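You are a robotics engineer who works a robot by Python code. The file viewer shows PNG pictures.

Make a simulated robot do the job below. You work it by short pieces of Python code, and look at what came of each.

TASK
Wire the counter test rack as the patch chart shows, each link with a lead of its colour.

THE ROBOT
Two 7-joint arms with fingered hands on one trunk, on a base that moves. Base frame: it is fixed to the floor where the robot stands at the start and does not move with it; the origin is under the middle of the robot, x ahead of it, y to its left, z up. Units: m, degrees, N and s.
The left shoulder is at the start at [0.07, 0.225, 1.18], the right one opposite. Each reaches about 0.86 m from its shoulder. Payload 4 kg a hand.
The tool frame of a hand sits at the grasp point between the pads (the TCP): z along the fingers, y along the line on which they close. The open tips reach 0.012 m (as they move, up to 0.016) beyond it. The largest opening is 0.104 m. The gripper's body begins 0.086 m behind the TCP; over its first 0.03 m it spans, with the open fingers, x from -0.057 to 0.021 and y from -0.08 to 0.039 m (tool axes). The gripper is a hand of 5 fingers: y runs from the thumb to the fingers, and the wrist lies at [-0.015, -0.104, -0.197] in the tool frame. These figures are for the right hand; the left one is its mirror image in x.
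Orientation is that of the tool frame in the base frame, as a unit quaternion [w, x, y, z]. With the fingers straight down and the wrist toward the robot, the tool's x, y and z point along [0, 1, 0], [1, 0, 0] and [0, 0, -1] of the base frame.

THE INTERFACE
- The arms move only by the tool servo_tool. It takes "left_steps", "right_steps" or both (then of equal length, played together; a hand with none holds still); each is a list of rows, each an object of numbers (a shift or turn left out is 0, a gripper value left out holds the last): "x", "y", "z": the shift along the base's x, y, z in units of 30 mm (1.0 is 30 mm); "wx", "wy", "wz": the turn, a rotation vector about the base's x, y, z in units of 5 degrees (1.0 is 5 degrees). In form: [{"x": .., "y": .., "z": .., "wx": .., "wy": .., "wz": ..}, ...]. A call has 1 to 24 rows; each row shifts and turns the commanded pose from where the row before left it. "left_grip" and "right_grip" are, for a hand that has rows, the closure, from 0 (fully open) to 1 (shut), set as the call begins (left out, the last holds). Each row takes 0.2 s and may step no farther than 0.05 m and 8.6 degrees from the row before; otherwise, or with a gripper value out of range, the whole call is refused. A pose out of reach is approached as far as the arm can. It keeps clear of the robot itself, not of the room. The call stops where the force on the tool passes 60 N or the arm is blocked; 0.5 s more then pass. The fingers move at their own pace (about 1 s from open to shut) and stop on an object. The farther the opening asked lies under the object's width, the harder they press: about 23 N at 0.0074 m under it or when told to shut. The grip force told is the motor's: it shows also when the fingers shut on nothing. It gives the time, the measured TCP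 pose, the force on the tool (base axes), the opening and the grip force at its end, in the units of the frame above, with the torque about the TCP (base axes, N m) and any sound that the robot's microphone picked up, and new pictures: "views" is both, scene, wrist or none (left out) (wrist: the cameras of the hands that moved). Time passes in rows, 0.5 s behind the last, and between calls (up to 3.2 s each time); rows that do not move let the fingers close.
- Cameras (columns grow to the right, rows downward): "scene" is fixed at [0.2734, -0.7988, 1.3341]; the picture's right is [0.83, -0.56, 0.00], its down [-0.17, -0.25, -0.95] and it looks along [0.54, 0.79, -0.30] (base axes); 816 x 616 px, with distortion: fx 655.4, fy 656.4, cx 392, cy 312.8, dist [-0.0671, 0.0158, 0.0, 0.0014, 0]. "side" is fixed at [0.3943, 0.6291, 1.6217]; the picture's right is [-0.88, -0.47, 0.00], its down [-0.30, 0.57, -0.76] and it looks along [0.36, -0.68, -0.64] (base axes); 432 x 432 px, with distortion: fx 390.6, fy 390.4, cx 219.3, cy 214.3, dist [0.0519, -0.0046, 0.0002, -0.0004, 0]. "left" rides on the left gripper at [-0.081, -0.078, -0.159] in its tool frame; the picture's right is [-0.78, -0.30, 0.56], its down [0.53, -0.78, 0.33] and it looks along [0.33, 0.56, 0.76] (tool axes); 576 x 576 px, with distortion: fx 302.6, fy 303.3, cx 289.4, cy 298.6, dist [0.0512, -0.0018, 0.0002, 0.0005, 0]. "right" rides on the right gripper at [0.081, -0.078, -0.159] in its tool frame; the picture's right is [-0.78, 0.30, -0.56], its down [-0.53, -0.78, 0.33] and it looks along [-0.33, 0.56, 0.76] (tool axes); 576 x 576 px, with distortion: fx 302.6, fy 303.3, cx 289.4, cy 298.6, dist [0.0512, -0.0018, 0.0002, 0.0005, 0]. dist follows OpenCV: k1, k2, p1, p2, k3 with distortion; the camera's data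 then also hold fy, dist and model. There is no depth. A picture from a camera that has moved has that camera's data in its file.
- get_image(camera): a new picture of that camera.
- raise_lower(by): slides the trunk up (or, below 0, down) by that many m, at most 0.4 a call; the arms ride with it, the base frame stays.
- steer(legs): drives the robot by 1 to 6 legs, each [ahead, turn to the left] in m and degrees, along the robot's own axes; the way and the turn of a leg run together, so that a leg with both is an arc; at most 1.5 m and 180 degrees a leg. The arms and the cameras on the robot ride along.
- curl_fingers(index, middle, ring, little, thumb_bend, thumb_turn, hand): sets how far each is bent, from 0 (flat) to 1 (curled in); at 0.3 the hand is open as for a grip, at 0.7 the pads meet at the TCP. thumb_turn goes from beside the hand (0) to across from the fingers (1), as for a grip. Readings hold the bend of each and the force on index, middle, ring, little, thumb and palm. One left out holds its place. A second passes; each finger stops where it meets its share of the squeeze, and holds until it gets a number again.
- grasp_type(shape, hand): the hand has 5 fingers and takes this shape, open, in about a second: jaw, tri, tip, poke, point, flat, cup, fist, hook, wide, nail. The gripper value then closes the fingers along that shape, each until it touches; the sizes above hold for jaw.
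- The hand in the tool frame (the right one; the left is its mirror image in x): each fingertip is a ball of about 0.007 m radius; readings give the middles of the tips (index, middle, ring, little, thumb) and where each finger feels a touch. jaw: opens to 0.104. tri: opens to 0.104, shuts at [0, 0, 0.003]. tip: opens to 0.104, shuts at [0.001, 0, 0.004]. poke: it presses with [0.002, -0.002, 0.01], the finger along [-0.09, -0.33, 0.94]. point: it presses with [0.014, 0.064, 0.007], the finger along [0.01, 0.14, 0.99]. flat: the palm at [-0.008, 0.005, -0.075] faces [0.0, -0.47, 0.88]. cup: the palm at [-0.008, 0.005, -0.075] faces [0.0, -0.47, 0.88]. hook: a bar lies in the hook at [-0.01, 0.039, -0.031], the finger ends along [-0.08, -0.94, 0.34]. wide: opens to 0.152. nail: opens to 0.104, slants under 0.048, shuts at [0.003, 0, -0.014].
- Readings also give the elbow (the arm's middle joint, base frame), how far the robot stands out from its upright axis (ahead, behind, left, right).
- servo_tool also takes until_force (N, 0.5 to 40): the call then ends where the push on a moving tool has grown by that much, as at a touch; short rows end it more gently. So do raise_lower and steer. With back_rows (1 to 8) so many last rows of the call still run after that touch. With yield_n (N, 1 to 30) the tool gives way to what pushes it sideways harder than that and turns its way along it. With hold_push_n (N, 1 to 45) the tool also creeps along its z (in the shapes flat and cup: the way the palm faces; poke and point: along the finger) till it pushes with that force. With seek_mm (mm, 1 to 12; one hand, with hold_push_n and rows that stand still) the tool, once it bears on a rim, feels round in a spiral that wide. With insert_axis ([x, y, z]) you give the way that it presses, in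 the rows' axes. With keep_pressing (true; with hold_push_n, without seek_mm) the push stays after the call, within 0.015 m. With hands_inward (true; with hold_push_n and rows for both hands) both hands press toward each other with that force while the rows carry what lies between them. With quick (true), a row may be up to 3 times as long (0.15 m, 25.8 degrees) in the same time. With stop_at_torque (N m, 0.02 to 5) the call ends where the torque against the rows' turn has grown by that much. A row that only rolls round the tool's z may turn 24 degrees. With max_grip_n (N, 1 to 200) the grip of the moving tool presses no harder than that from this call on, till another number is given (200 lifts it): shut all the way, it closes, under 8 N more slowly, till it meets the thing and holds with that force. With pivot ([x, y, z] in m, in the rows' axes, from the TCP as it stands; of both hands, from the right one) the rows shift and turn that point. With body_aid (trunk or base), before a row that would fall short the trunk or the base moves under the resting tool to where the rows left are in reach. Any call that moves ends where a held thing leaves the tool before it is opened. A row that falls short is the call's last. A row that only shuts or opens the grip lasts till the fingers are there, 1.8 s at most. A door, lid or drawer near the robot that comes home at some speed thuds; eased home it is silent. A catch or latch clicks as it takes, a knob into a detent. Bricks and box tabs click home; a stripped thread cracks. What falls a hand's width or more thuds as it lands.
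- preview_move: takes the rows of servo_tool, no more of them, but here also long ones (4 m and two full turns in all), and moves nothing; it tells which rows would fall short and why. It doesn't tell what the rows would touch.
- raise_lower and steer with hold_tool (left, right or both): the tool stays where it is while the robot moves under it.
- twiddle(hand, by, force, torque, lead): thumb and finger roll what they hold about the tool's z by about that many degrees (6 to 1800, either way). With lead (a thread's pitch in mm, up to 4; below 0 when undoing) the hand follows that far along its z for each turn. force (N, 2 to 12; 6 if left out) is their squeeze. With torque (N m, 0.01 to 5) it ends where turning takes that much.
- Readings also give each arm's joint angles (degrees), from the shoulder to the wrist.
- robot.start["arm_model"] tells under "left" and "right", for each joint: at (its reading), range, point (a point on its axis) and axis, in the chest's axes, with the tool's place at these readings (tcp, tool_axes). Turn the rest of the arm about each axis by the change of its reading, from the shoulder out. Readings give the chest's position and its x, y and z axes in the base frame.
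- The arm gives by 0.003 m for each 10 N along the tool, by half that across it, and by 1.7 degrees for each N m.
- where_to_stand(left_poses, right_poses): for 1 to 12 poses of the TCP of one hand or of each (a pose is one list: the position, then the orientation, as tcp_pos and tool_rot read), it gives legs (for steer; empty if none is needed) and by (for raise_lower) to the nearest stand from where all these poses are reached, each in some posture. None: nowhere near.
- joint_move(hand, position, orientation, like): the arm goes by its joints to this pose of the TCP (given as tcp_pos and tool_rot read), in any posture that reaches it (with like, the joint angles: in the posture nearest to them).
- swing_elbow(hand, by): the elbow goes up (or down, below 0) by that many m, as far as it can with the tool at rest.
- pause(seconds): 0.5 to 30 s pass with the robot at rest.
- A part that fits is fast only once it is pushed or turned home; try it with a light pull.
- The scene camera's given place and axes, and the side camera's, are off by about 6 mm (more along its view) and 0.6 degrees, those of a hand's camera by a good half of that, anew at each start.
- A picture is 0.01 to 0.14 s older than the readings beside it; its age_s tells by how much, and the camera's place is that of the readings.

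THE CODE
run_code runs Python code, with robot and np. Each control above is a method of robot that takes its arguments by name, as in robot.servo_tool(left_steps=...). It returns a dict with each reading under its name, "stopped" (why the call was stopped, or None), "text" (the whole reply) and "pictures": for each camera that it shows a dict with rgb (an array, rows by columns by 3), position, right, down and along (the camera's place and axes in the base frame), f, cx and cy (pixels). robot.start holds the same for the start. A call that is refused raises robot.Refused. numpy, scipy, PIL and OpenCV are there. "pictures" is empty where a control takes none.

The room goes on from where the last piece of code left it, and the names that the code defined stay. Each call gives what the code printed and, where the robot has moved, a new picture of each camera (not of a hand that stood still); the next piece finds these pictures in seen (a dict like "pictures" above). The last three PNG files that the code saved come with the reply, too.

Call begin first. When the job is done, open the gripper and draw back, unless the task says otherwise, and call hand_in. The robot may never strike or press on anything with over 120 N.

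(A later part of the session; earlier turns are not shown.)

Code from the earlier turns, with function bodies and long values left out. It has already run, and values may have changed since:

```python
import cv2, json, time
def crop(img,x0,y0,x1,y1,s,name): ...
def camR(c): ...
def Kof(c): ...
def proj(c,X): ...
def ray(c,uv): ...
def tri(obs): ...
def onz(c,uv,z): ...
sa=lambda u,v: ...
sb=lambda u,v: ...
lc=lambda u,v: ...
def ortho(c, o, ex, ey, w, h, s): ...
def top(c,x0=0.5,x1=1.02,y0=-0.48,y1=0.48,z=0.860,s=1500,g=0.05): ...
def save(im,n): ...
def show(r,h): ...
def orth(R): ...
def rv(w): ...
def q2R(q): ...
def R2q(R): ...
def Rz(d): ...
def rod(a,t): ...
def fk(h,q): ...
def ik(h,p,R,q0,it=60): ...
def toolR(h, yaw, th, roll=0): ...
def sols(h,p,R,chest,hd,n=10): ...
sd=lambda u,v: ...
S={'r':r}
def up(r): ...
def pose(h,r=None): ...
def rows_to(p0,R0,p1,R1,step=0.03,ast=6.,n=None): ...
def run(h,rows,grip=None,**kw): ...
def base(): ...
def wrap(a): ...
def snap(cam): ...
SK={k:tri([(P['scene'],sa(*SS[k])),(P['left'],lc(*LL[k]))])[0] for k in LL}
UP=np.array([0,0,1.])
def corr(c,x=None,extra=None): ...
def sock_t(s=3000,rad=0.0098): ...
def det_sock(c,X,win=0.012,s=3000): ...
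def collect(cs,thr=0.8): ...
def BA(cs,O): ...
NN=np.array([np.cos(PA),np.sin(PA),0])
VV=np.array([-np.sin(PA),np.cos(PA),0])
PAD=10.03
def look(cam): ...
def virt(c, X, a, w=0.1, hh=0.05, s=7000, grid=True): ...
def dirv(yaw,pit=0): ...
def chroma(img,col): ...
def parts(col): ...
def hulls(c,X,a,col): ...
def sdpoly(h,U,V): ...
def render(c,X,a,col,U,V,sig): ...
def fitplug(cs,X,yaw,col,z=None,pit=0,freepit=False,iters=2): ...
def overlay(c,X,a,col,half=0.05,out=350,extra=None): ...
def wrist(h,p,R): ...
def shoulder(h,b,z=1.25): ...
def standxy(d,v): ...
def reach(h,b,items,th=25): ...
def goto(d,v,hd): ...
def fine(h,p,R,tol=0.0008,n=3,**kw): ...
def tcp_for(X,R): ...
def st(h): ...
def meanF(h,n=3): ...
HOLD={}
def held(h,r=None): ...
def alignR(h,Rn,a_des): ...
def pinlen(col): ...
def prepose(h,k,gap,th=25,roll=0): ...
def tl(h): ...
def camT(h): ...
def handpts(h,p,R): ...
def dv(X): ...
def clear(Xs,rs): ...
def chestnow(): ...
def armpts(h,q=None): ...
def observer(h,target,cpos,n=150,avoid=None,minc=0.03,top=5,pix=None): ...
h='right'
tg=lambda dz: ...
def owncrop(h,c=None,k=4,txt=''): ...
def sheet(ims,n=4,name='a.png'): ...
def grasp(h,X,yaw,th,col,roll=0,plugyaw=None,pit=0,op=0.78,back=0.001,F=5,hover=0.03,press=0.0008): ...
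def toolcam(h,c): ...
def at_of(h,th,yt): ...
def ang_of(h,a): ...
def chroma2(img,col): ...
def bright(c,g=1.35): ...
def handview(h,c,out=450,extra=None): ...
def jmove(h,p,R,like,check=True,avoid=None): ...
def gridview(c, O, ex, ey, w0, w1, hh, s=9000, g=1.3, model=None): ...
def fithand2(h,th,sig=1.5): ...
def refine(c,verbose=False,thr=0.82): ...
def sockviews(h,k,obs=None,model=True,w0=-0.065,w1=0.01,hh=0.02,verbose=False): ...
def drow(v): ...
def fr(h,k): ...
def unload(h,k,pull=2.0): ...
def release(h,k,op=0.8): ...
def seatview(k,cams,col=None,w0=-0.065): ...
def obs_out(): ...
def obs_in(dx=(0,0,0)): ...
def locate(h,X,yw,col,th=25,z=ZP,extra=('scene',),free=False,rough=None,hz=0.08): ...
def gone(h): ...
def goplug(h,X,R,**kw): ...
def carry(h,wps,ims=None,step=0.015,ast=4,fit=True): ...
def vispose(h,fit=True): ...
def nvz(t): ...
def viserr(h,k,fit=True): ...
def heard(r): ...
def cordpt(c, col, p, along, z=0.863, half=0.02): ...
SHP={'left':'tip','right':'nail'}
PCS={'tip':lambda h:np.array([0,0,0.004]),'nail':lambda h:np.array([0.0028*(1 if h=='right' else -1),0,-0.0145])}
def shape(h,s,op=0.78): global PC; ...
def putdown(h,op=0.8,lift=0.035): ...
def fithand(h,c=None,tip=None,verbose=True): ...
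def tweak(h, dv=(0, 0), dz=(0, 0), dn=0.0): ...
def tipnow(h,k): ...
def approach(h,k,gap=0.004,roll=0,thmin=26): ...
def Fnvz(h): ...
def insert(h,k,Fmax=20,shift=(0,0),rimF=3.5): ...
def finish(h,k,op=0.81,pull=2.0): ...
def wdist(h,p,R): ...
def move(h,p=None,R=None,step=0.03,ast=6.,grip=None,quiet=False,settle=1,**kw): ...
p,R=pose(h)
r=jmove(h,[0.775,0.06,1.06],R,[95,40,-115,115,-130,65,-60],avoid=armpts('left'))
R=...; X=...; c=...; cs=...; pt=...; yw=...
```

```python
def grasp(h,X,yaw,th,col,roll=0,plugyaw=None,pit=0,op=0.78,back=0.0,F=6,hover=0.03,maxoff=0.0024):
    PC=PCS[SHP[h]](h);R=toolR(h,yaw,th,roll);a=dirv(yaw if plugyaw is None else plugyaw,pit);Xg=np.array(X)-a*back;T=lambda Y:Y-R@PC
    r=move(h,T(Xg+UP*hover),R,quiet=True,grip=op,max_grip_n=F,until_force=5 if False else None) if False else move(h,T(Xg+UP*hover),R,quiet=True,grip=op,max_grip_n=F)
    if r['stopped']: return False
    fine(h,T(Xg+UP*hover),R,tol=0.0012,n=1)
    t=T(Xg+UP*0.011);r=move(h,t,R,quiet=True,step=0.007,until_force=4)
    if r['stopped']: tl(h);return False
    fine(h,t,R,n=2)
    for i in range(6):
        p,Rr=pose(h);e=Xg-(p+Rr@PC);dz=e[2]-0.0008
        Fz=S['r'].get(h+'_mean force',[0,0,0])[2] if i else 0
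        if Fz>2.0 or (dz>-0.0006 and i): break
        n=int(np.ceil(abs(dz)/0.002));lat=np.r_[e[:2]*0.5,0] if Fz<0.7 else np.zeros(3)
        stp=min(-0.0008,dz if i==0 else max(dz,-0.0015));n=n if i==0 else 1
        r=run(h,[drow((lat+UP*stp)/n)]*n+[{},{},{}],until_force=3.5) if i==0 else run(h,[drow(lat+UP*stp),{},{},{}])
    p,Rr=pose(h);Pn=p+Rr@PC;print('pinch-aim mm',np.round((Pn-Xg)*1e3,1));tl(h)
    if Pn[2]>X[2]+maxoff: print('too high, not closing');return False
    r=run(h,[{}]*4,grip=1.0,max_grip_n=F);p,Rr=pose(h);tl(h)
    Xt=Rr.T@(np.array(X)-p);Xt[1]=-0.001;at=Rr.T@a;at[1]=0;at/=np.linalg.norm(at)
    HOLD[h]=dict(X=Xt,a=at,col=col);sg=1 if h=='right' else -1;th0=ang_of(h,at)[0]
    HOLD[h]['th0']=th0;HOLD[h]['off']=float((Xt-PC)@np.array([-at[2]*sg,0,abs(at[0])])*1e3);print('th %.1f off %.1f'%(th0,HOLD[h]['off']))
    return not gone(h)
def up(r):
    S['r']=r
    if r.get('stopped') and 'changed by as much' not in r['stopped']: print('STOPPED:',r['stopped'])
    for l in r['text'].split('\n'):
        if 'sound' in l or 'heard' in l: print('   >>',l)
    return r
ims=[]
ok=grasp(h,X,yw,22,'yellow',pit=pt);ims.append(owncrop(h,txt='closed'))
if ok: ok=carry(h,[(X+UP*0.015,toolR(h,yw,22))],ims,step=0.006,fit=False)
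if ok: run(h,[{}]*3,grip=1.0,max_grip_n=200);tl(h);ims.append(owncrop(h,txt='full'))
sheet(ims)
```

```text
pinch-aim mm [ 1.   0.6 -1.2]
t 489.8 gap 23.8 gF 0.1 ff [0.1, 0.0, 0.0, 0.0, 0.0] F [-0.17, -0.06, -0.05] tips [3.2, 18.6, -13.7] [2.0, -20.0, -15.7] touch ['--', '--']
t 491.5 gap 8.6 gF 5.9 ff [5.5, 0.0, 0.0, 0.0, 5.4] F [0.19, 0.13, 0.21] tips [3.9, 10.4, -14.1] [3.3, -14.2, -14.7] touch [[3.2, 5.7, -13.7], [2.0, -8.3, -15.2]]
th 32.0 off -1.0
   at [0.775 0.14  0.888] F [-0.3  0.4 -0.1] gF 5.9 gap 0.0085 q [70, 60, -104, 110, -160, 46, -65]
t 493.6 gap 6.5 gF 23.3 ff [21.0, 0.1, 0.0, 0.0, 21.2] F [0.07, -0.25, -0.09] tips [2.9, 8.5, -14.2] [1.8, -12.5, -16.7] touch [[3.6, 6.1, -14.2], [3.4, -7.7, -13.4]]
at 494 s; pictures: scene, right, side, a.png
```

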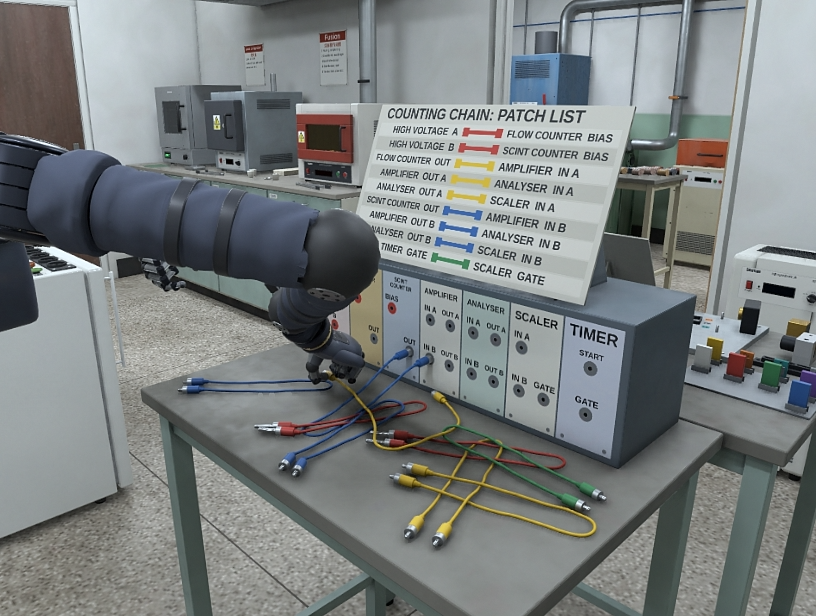

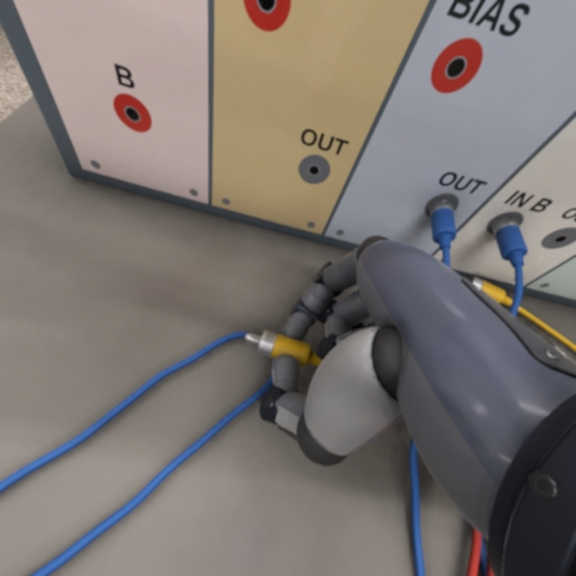

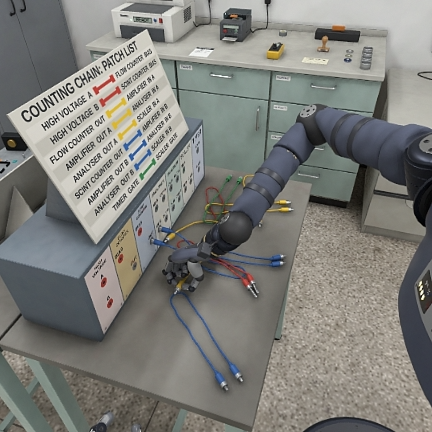

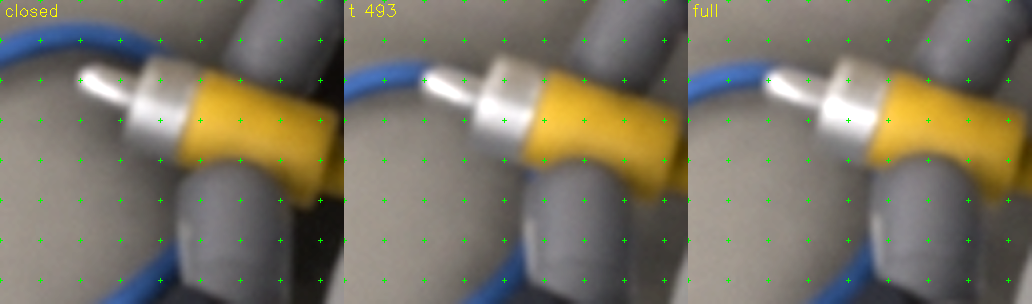

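```python
run(h,[{}]*2,grip=1.0,max_grip_n=12);ims=[];im2=[]
def sc(x0=200,y0=300,x1=640,y1=560,k=1.6):
    return cv2.resize(np.ascontiguousarray(snap('scene')['rgb'][y0:y1,x0:x1]),None,fx=k,fy=k,interpolation=cv2.INTER_CUBIC)
for Xw in ([0.77,0.13,0.99],[0.745,0.15,1.08],[0.73,0.17,1.14]):
    ok=carry(h,[(Xw,toolR(h,85,25))],ims,step=0.015,fit=False);im2.append(sc())
    if not ok: break
sheet(ims);sheet(im2[1:],2,'b.png')
```

```text
at [0.77  0.129 0.989] F [-0.1  0.3  0.4] gF 12.2 gap 0.0061 q [79, 68, -100, 121, -146, 54, -70]
   at [0.743 0.152 1.081] F [-0.4  0.2 -0.7] gF 11.9 gap 0.0065 q [88, 67, -93, 129, -134, 67, -73]
   at [0.734 0.168 1.14 ] F [ 0.   0.5 -1.2] gF 11.8 gap 0.0066 q [99, 64, -92, 130, -123, 74, -73]
at 502 s; pictures: scene, right, side, a.png, b.png
```

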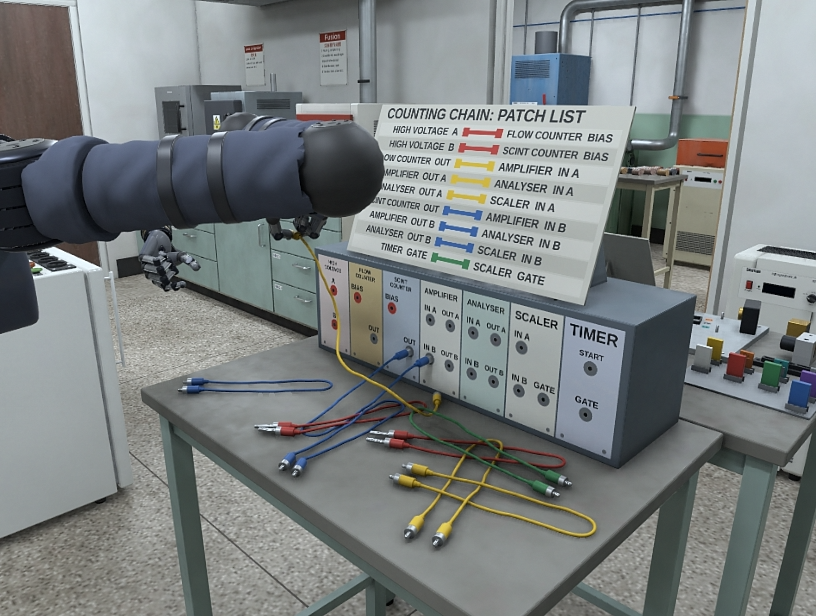

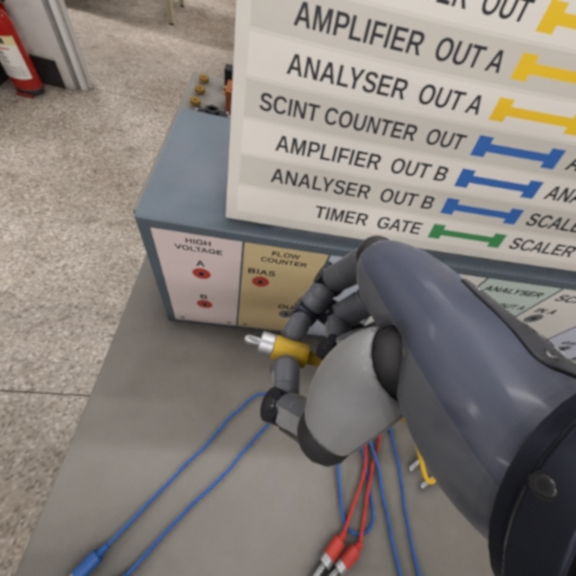

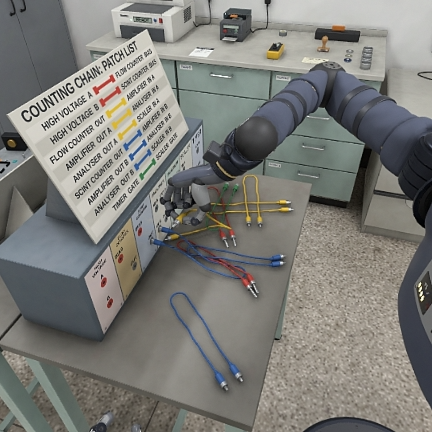

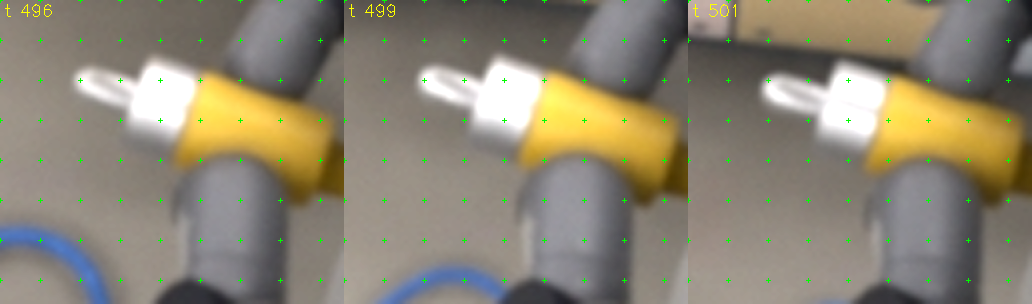

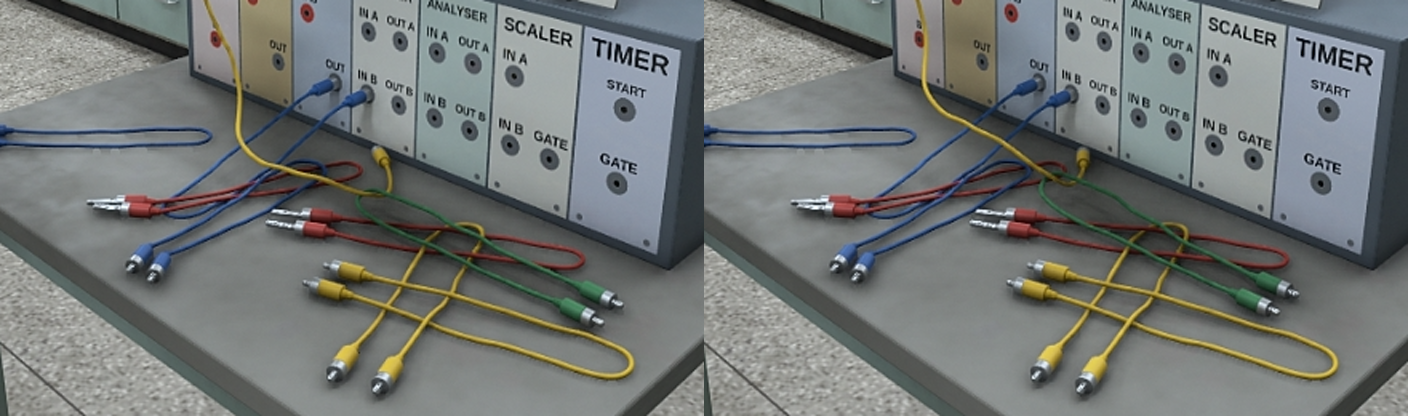

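```python
ims=[];im2=[]
for Xw,th in (([0.78,0.06,1.20],40),([0.80,0.0,1.27],55),([0.80,-0.02,1.33],60)):
    ok=carry(h,[(Xw,toolR(h,85,th))],ims,step=0.012,fit=False);im2.append(sc(y0=200))
    if not ok: break
sheet(ims);sheet(im2[1:],2,'b.png')
```

```text
at [0.778 0.06  1.199] F [-0.1  0.   1.3] gF 11.5 gap 0.0066 q [99, 87, -85, 123, -105, 54, -96]
   at [0.801 0.003 1.271] F [-1.2 -0.3 -1.1] gF 11.8 gap 0.0064 q [101, 95, -81, 113, -82, 47, -113]
   at [ 0.801 -0.023  1.331] F [ 0.2  0.2 -0.7] gF 12.0 gap 0.0064 q [104, 94, -75, 107, -74, 52, -117]
at 511 s; pictures: scene, right, side, a.png, b.png
```

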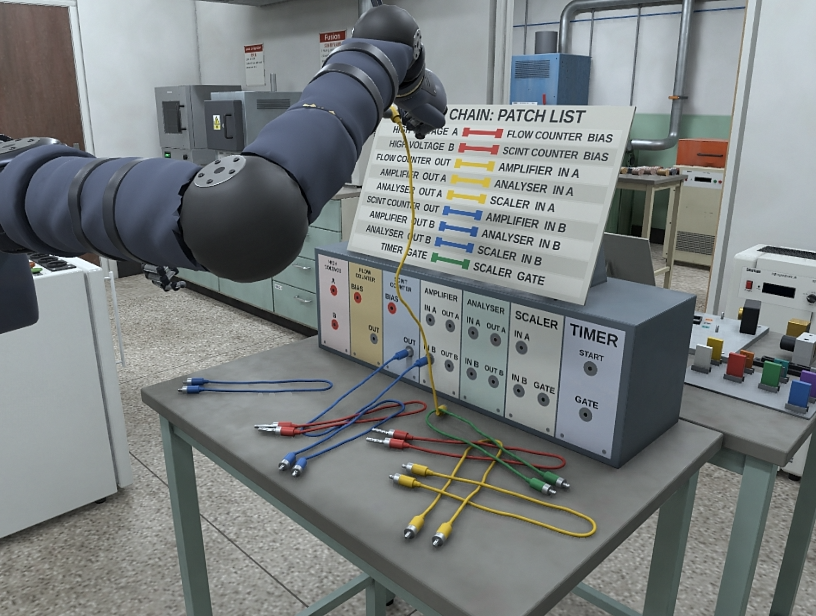

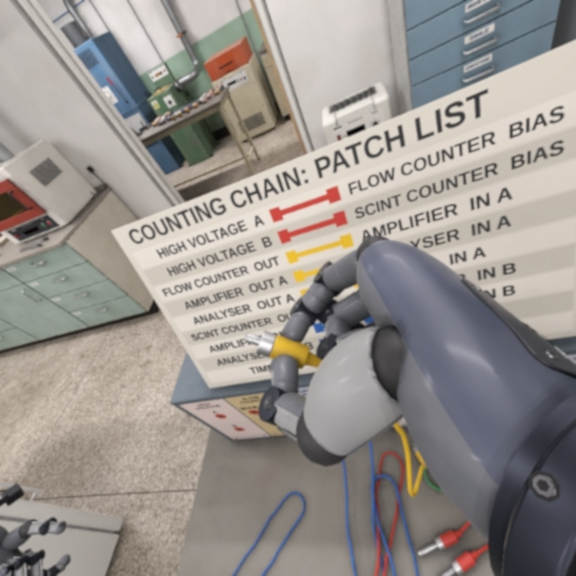

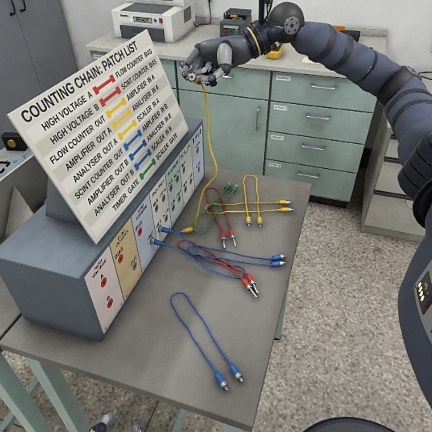

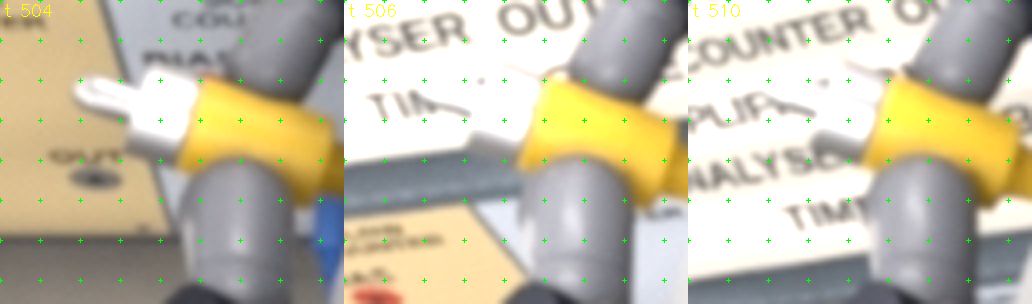

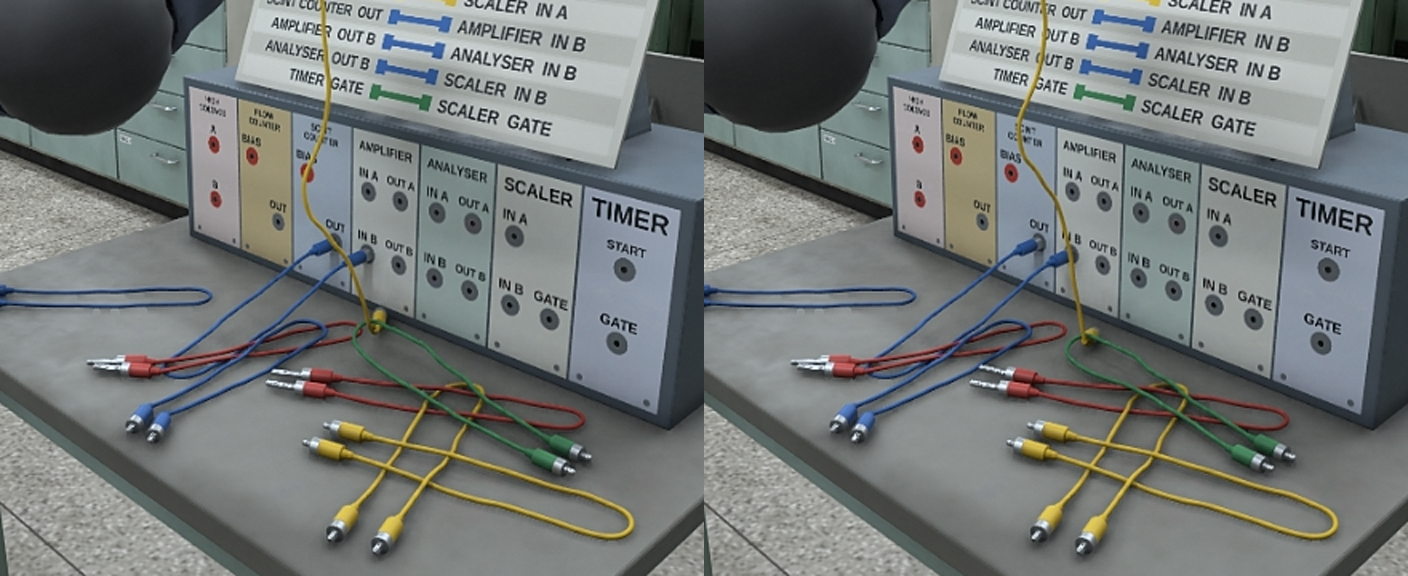

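```python
ims=[];im2=[]
for Xw,th in (([0.80,-0.045,1.38],62),([0.80,-0.05,1.44],65)):
    ok=carry(h,[(Xw,toolR(h,85,th))],ims,step=0.008,fit=False);im2.append(sc(y0=200))
    if not ok: break
sheet(im2,2,'b.png')
```

```text
at [ 0.799 -0.045  1.38 ] F [-0.3  0.2 -0.3] gF 12.3 gap 0.0064 q [106, 93, -70, 102, -71, 58, -118]
   at [ 0.799 -0.048  1.438] F [ 0.1 -0.1 -0.5] gF 11.9 gap 0.0064 q [110, 86, -64, 94, -71, 67, -115]
at 518 s; pictures: scene, right, side, b.png
```

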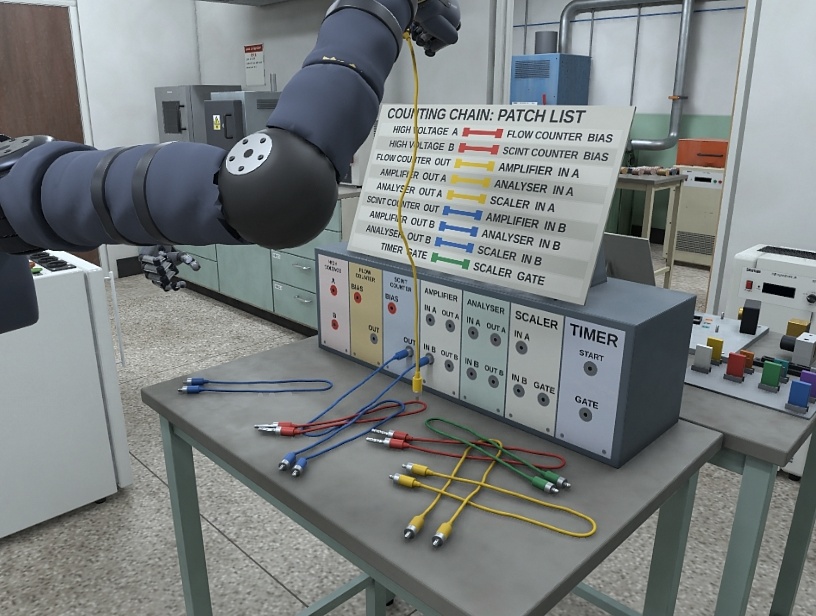

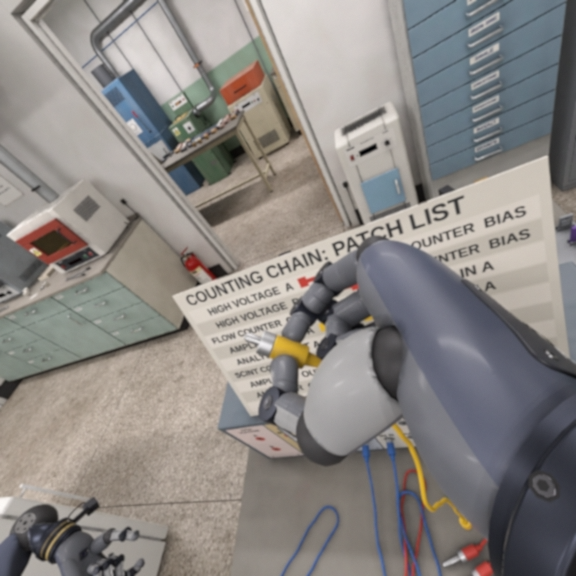

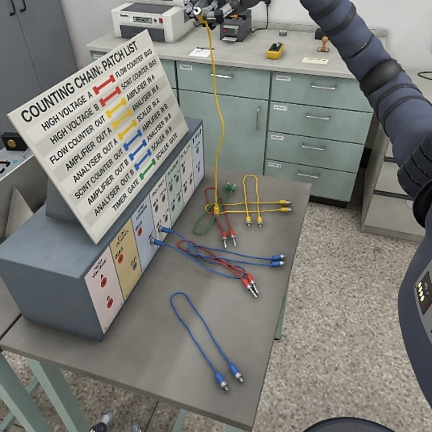

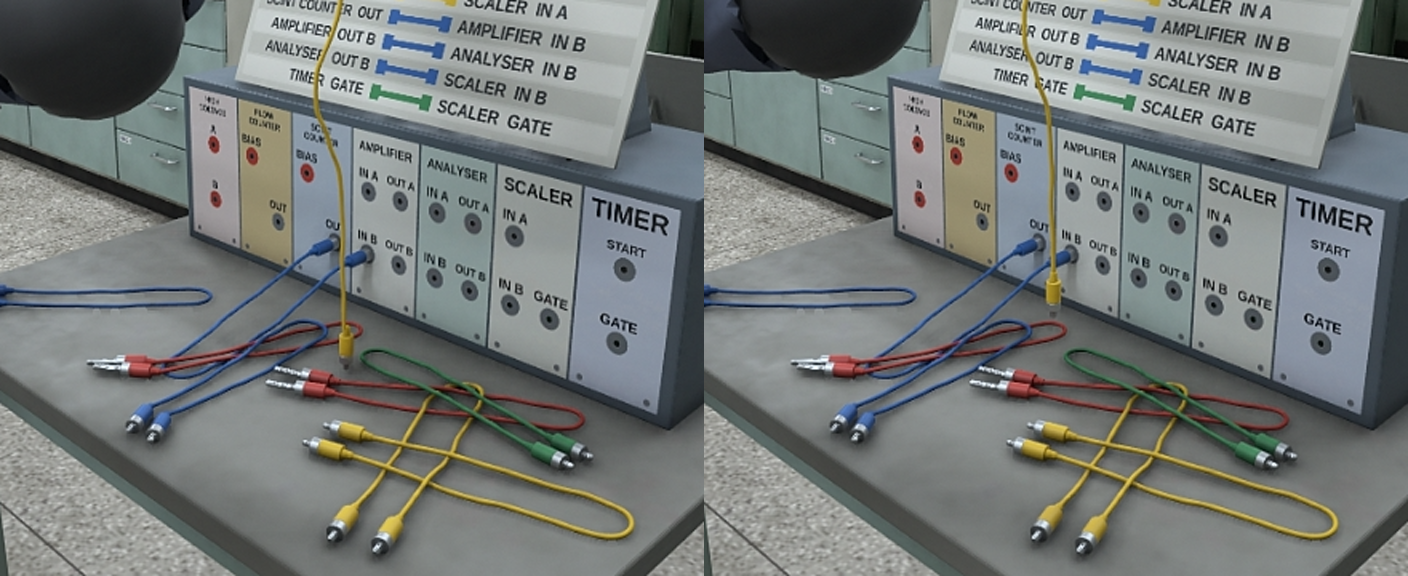

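```python
im2=[];ims=[]
ok=carry(h,[([0.775,0.295,1.44],toolR(h,75,65))],ims,step=0.015,fit=False)
up(robot.pause(seconds=2));im2.append(sc(x0=130,x1=570,y0=250,y1=510))
for Xw,yw_,th in (([0.775,0.295,1.383],72,62),([0.735,0.25,1.345],68,58),([0.71,0.20,1.27],62,52),([0.71,0.15,1.18],55,45)):
    if not ok: break
    ok=carry(h,[(Xw,toolR(h,yw_,th))],ims,step=0.01,fit=False);im2.append(sc(x0=130,x1=570,y0=250,y1=510))
sheet(im2[1:],2,'b.png')
```

```text
at [0.778 0.293 1.439] F [0.7 0.4 0.8] gF 12.5 gap 0.0064 q [113, 43, -74, 105, -120, 71, -51]
   at [0.775 0.295 1.384] F [ 0.1 -0.5 -1.5] gF 11.9 gap 0.0062 q [110, 43, -77, 111, -126, 75, -46]
   at [0.733 0.252 1.346] F [0.  0.1 0. ] gF 12.1 gap 0.0061 q [110, 49, -78, 124, -125, 84, -40]
   at [0.71  0.198 1.27 ] F [ 0.1  0.7 -0.5] gF 12.2 gap 0.0062 q [108, 56, -82, 137, -127, 91, -33]
   at [0.71  0.152 1.18 ] F [ 0.6 -0.7 -0.4] gF 12.2 gap 0.0062 q [99, 61, -91, 143, -138, 96, -28]
at 541 s; pictures: scene, right, side, b.png
```

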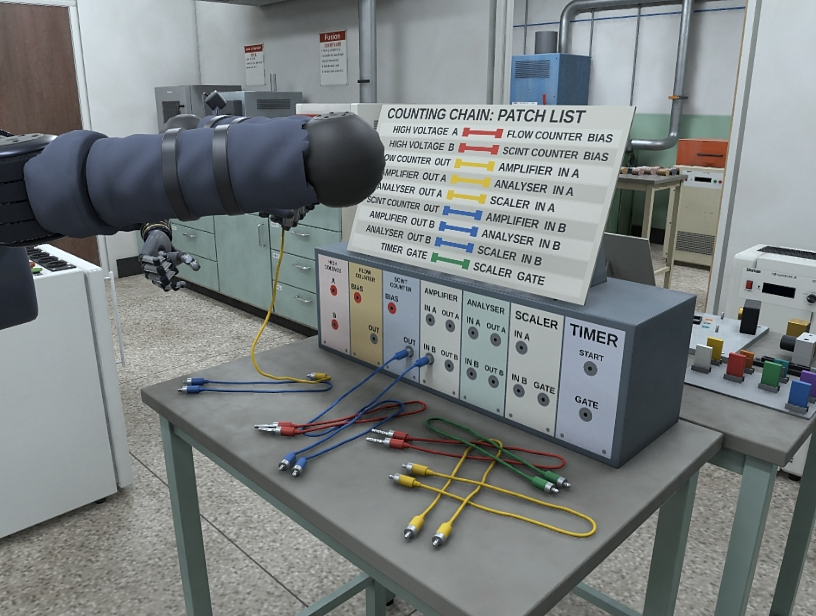

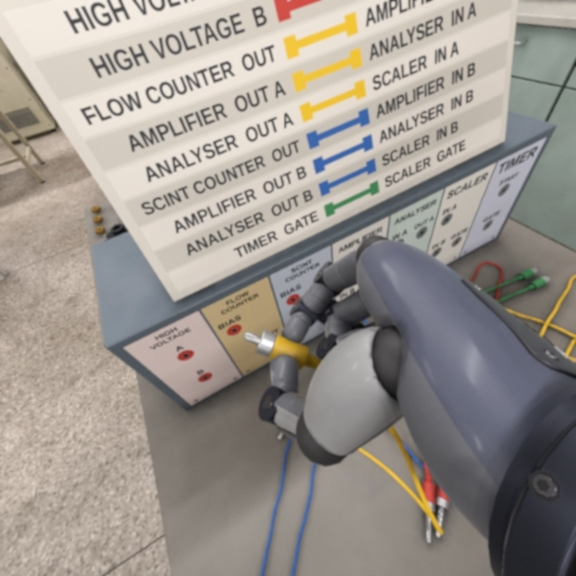

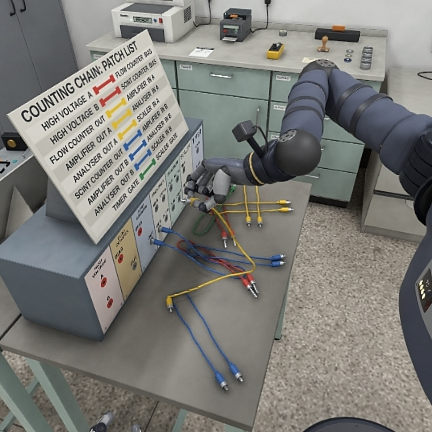

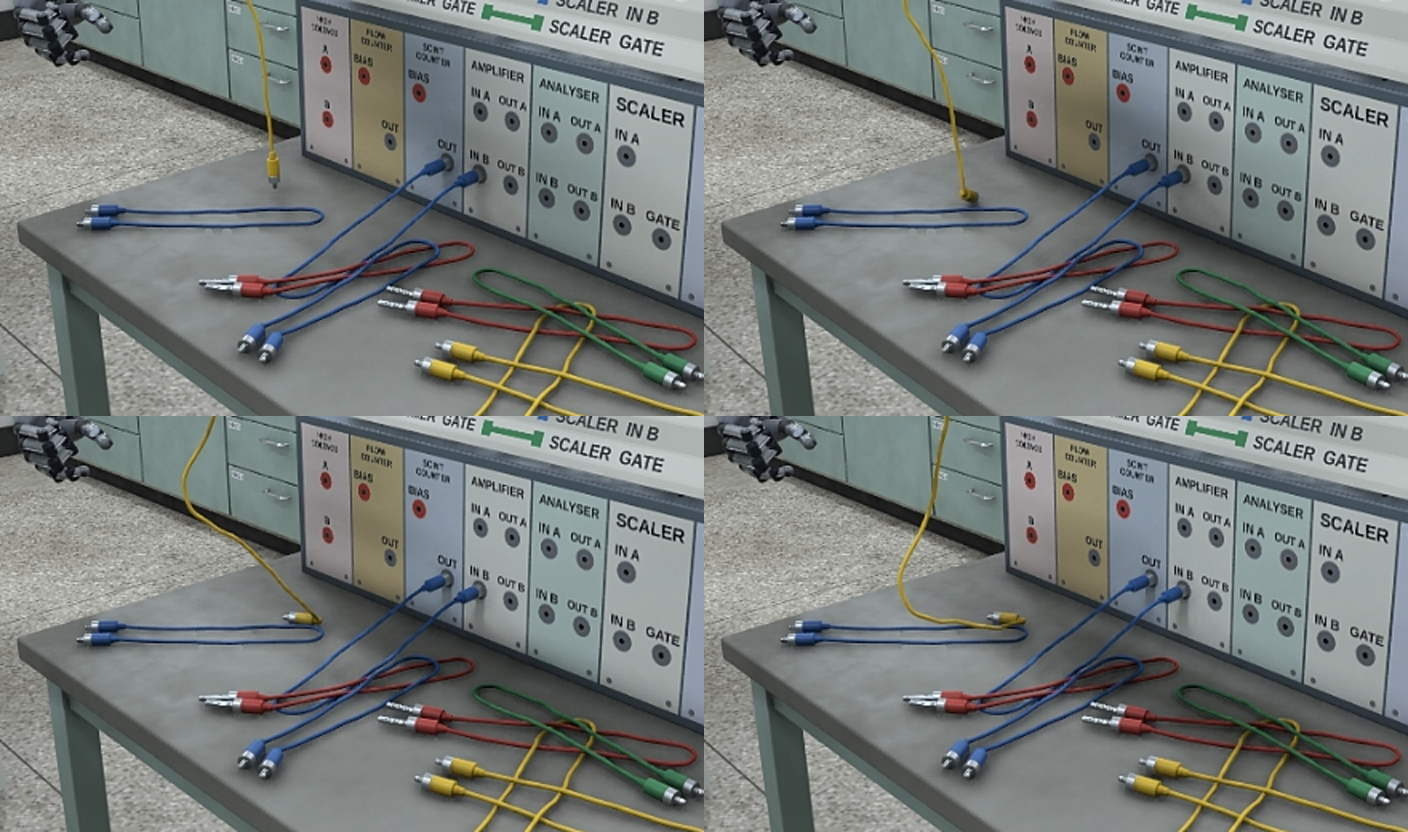

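```python
ims=[];TH=32
ok=carry(h,[([0.76,0.09,1.09],toolR(h,35,38)),(SK['AIA']-NN*0.06,toolR(h,PAD,TH))],ims,step=0.012,fit=False)
im=sc(x0=130,x1=570,y0=250,y1=510)
if ok:
    obs_in((-0.01,0.02,0.05));tl(h);sheet(sockviews(h,'AIA','left',w0=-0.09,verbose=True),1,'b.png')
```

```text
at [0.76  0.089 1.09 ] F [0.4 0.9 0.2] gF 11.7 gap 0.0061 q [89, 60, -97, 133, -144, 102, -20]
   at [0.848 0.019 0.996] F [-0.3  0.2 -0.2] gF 11.4 gap 0.0061 q [80, 54, -100, 104, -141, 100, -12]
t 558.6 gap 6.1 gF 12.1 ff [10.6, 0.0, 0.0, 0.0, 10.6] F [-0.1, -0.2, -0.8] tips [4.0, 9.2, -12.8] [3.6, -13.0, -14.8] touch [[3.9, 4.9, -11.6], [3.9, -7.8, -11.7]]
refine right ['SB', 'AIA', 'AOA', 'AOB', 'NIA', 'NOA', 'NIB', 'NOB', 'CIA', 'CIB', 'CG', 'TS', 'TG'] [ 0.5 -0.1 -0.6] [0.16 0.01 0.01] before 1.93 after 0.66
refine left ['SB', 'NIA', 'NOA', 'NOB', 'CIA', 'CIB', 'CG', 'TG'] [-0.2  1.   2.3] [ 0.01 -0.02 -0.02] before 2.81 after 0.82
model tip n,v,z mm [-32.3   0.3  -0.4] yaw -0.3 pitch 0.1
at 559 s; pictures: scene, right, left, side, b.png
```

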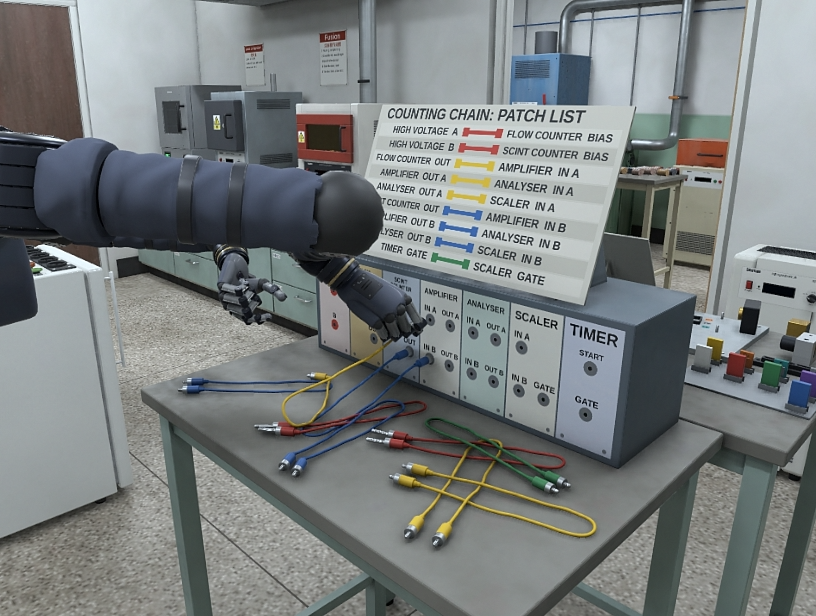

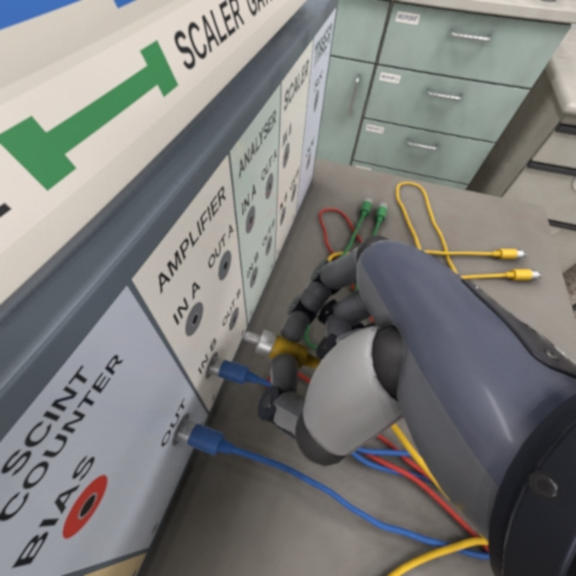

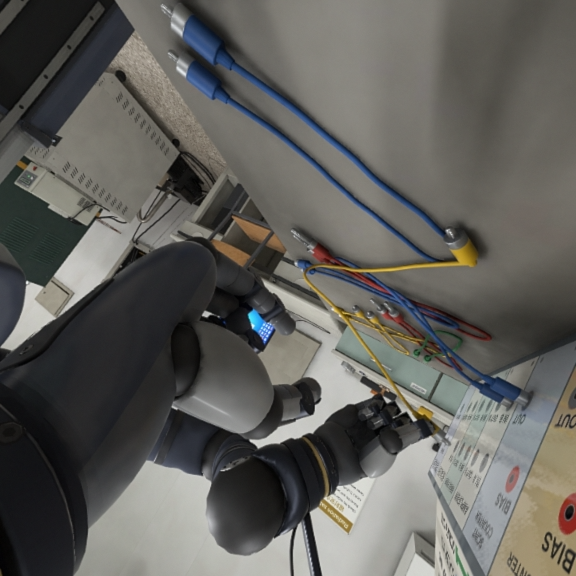

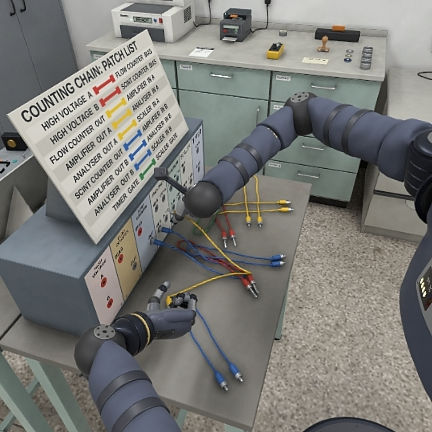

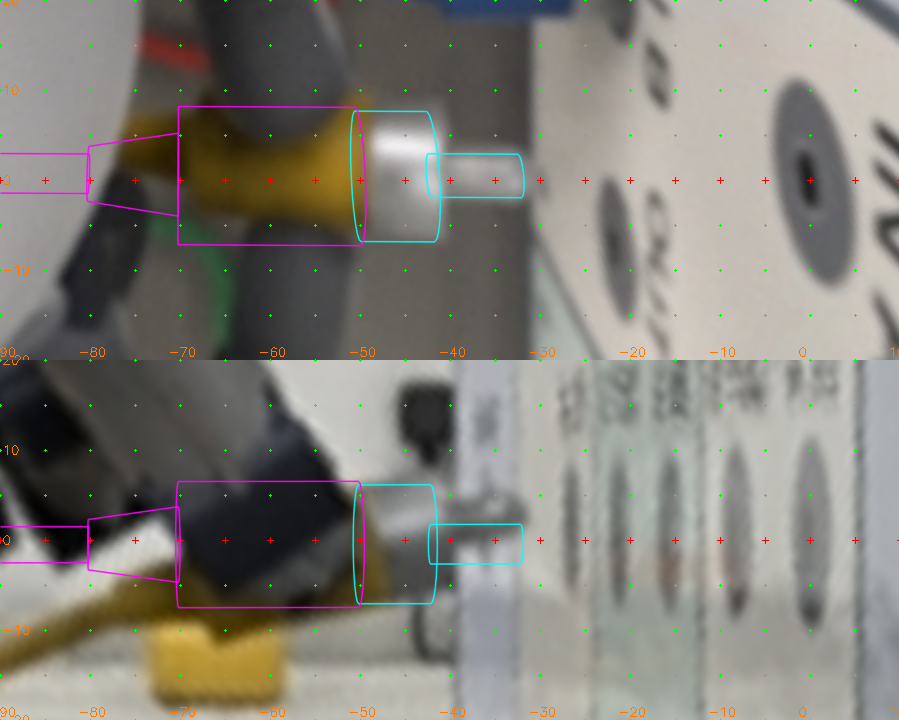

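```python
tweak(h,dv=(0.1,3.6),dz=(2.8,-6.1),dn=0.6)
approach(h,'AIA',thmin=20);tl(h);sheet(sockviews(h,'AIA','left',verbose=True),2)
```

```text
now th 20.3 yt -0.9 off 2.0 y -2.0
t 561.8 gap 6.1 gF 12.2 ff [10.4, 0.0, 0.1, 0.1, 10.4] F [-0.34, 0.32, -0.33] tips [4.0, 9.2, -12.8] [3.6, -13.0, -14.8] touch [[4.3, 5.3, -11.0], [3.6, -7.9, -12.8]]
refine: only 0
refine left ['SB', 'NOB', 'CIB', 'CG', 'TG'] [ 0.4 -0.3 -1.4] [-0.28  0.   -0.02] before 1.12 after 0.4
model tip n,v,z mm [-4.4 -0.4 -0.5] yaw 0.2 pitch -0.1
at 562 s; pictures: scene, right, side, a.png
```

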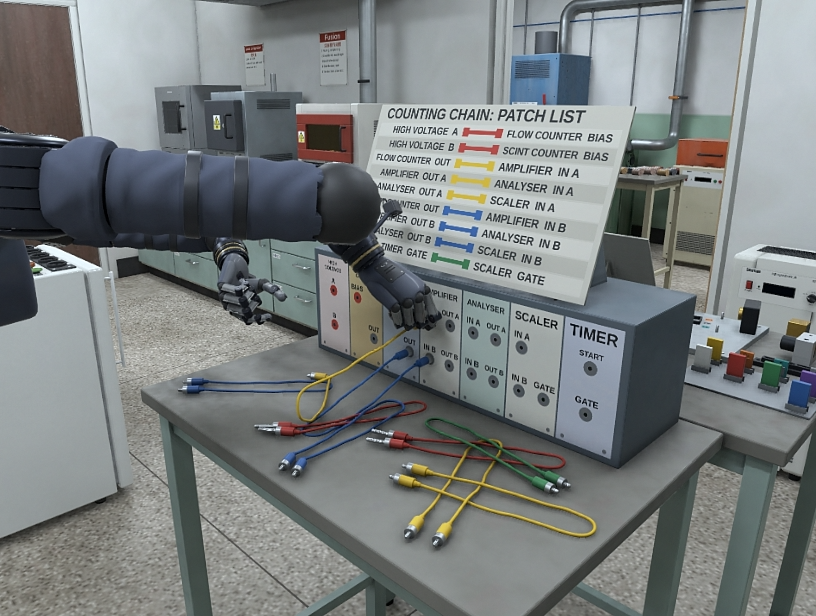

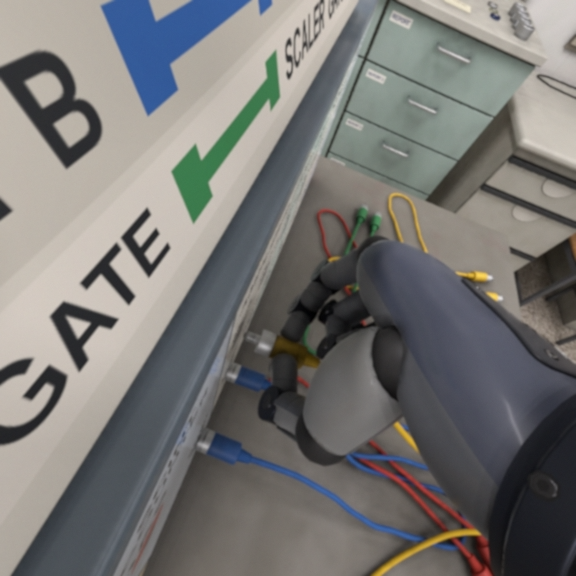

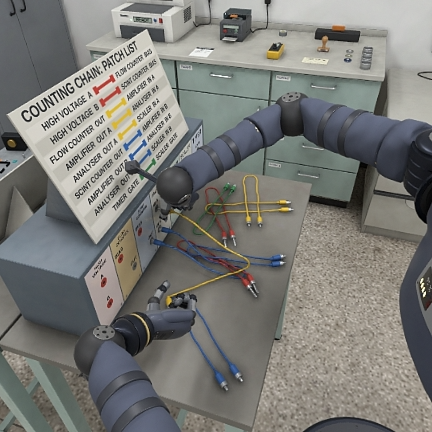

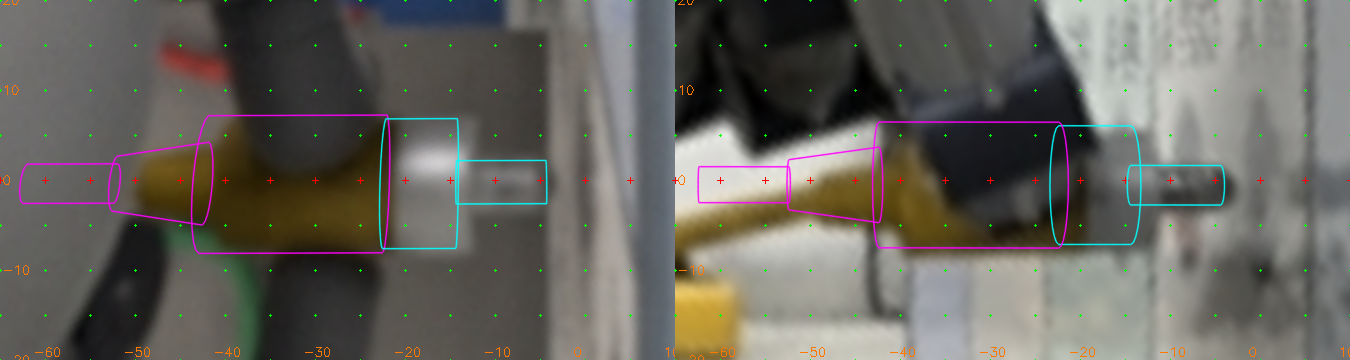

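```python
def insert(h,k,Fmax=20,shift=(0,0),rimF=3.5):
    H=HOLD[h];L=pinlen(H['col'])-0.018;snapd=False;log=[];sh=np.array(shift)/1e3;firm=False
    t,X=tipnow(h,k);ref=np.array([0.,0.])+sh;first=True;off=X[1:]-t[1:]
    for i in range(70):
        F=Fnvz(h);n=t[0];log.append('%.1f(%.1f,%.1f)/%.1f'%(*(t*1e3),-F[0]));kw={}
        if n<0.003 and not firm:
            if -F[0]>rimF: print('rim?',np.round(F,1),' '.join(log));return False
            e=t[1:]-ref;d=NN*0.0014-(VV*e[0]+UP*e[1])*0.35
            if first: d+=(VV*sh[0]+UP*sh[1])*0.65;first=False
        else:
            e=X[1:]-ref-off*max(0,1-n/0.006);lat=-np.clip(e,-0.002,0.002)*0.3
            d=NN*(0.003 if (-F[0]<5 and n<L-0.006) else 0.002)+VV*lat[0]+UP*lat[1]
            if not firm: kw=dict(grip=1.0,max_grip_n=200);firm=True
        if -F[0]>Fmax: print('force limit',np.round(F,1),' '.join(log));return False
        r=run(h,[drow(d),{},{},{}],**kw)
        if gone(h): print('LOST',' '.join(log));return False
        if r['stopped']: print(' '.join(log));return False
        t,X=tipnow(h,k)
        if any('snap' in s or 'click' in s for s in heard(r)): snapd=True;break
    for j in range(5):
        F=Fnvz(h);log.append('[%.1f/%.1f]'%(t[0]*1e3,-F[0]))
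        if j>0 and -F[0]>10 and t[0]>L: break
        if -F[0]>Fmax: break
        r=run(h,[drow(NN*0.0015),{},{},{}]);t,X=tipnow(h,k)
    print(' '.join(log));print('snap',snapd,'F',np.round(Fnvz(h),1));return snapd
tweak(h,dv=(0,0),dz=(-0.3,-0.8),dn=1.2)
ok=insert(h,'AIA');tl(h)
if ok:
    finish(h,'AIA');sheet(seatview('AIA',['right','left']),2)
else: sheet(sockviews(h,'AIA','left'),2)
```

```text
now th 19.6 yt -1.2 off 2.6 y -1.7
rim? [-3.7  0.8 -0.4] -3.2(-0.5,-0.8)/0.3 -0.2(-0.1,1.0)/0.2 -0.3(0.4,-1.0)/0.4 -0.8(0.3,0.8)/0.4 1.3(-0.5,1.2)/3.0 1.8(-1.0,0.2)/3.7
t 566.3 gap 6.2 gF 11.7 ff [9.8, 0.0, 0.0, 0.0, 10.5] F [-3.84, 0.18, -0.37] tips [4.0, 9.2, -12.8] [3.5, -12.9, -14.3] touch [[4.2, 4.6, -10.8], [4.9, -7.9, -12.4]]
model tip n,v,z mm [ 1.8 -1.   0.2] yaw 0.6 pitch 0.6
at 566 s; pictures: scene, right, side, a.png
```

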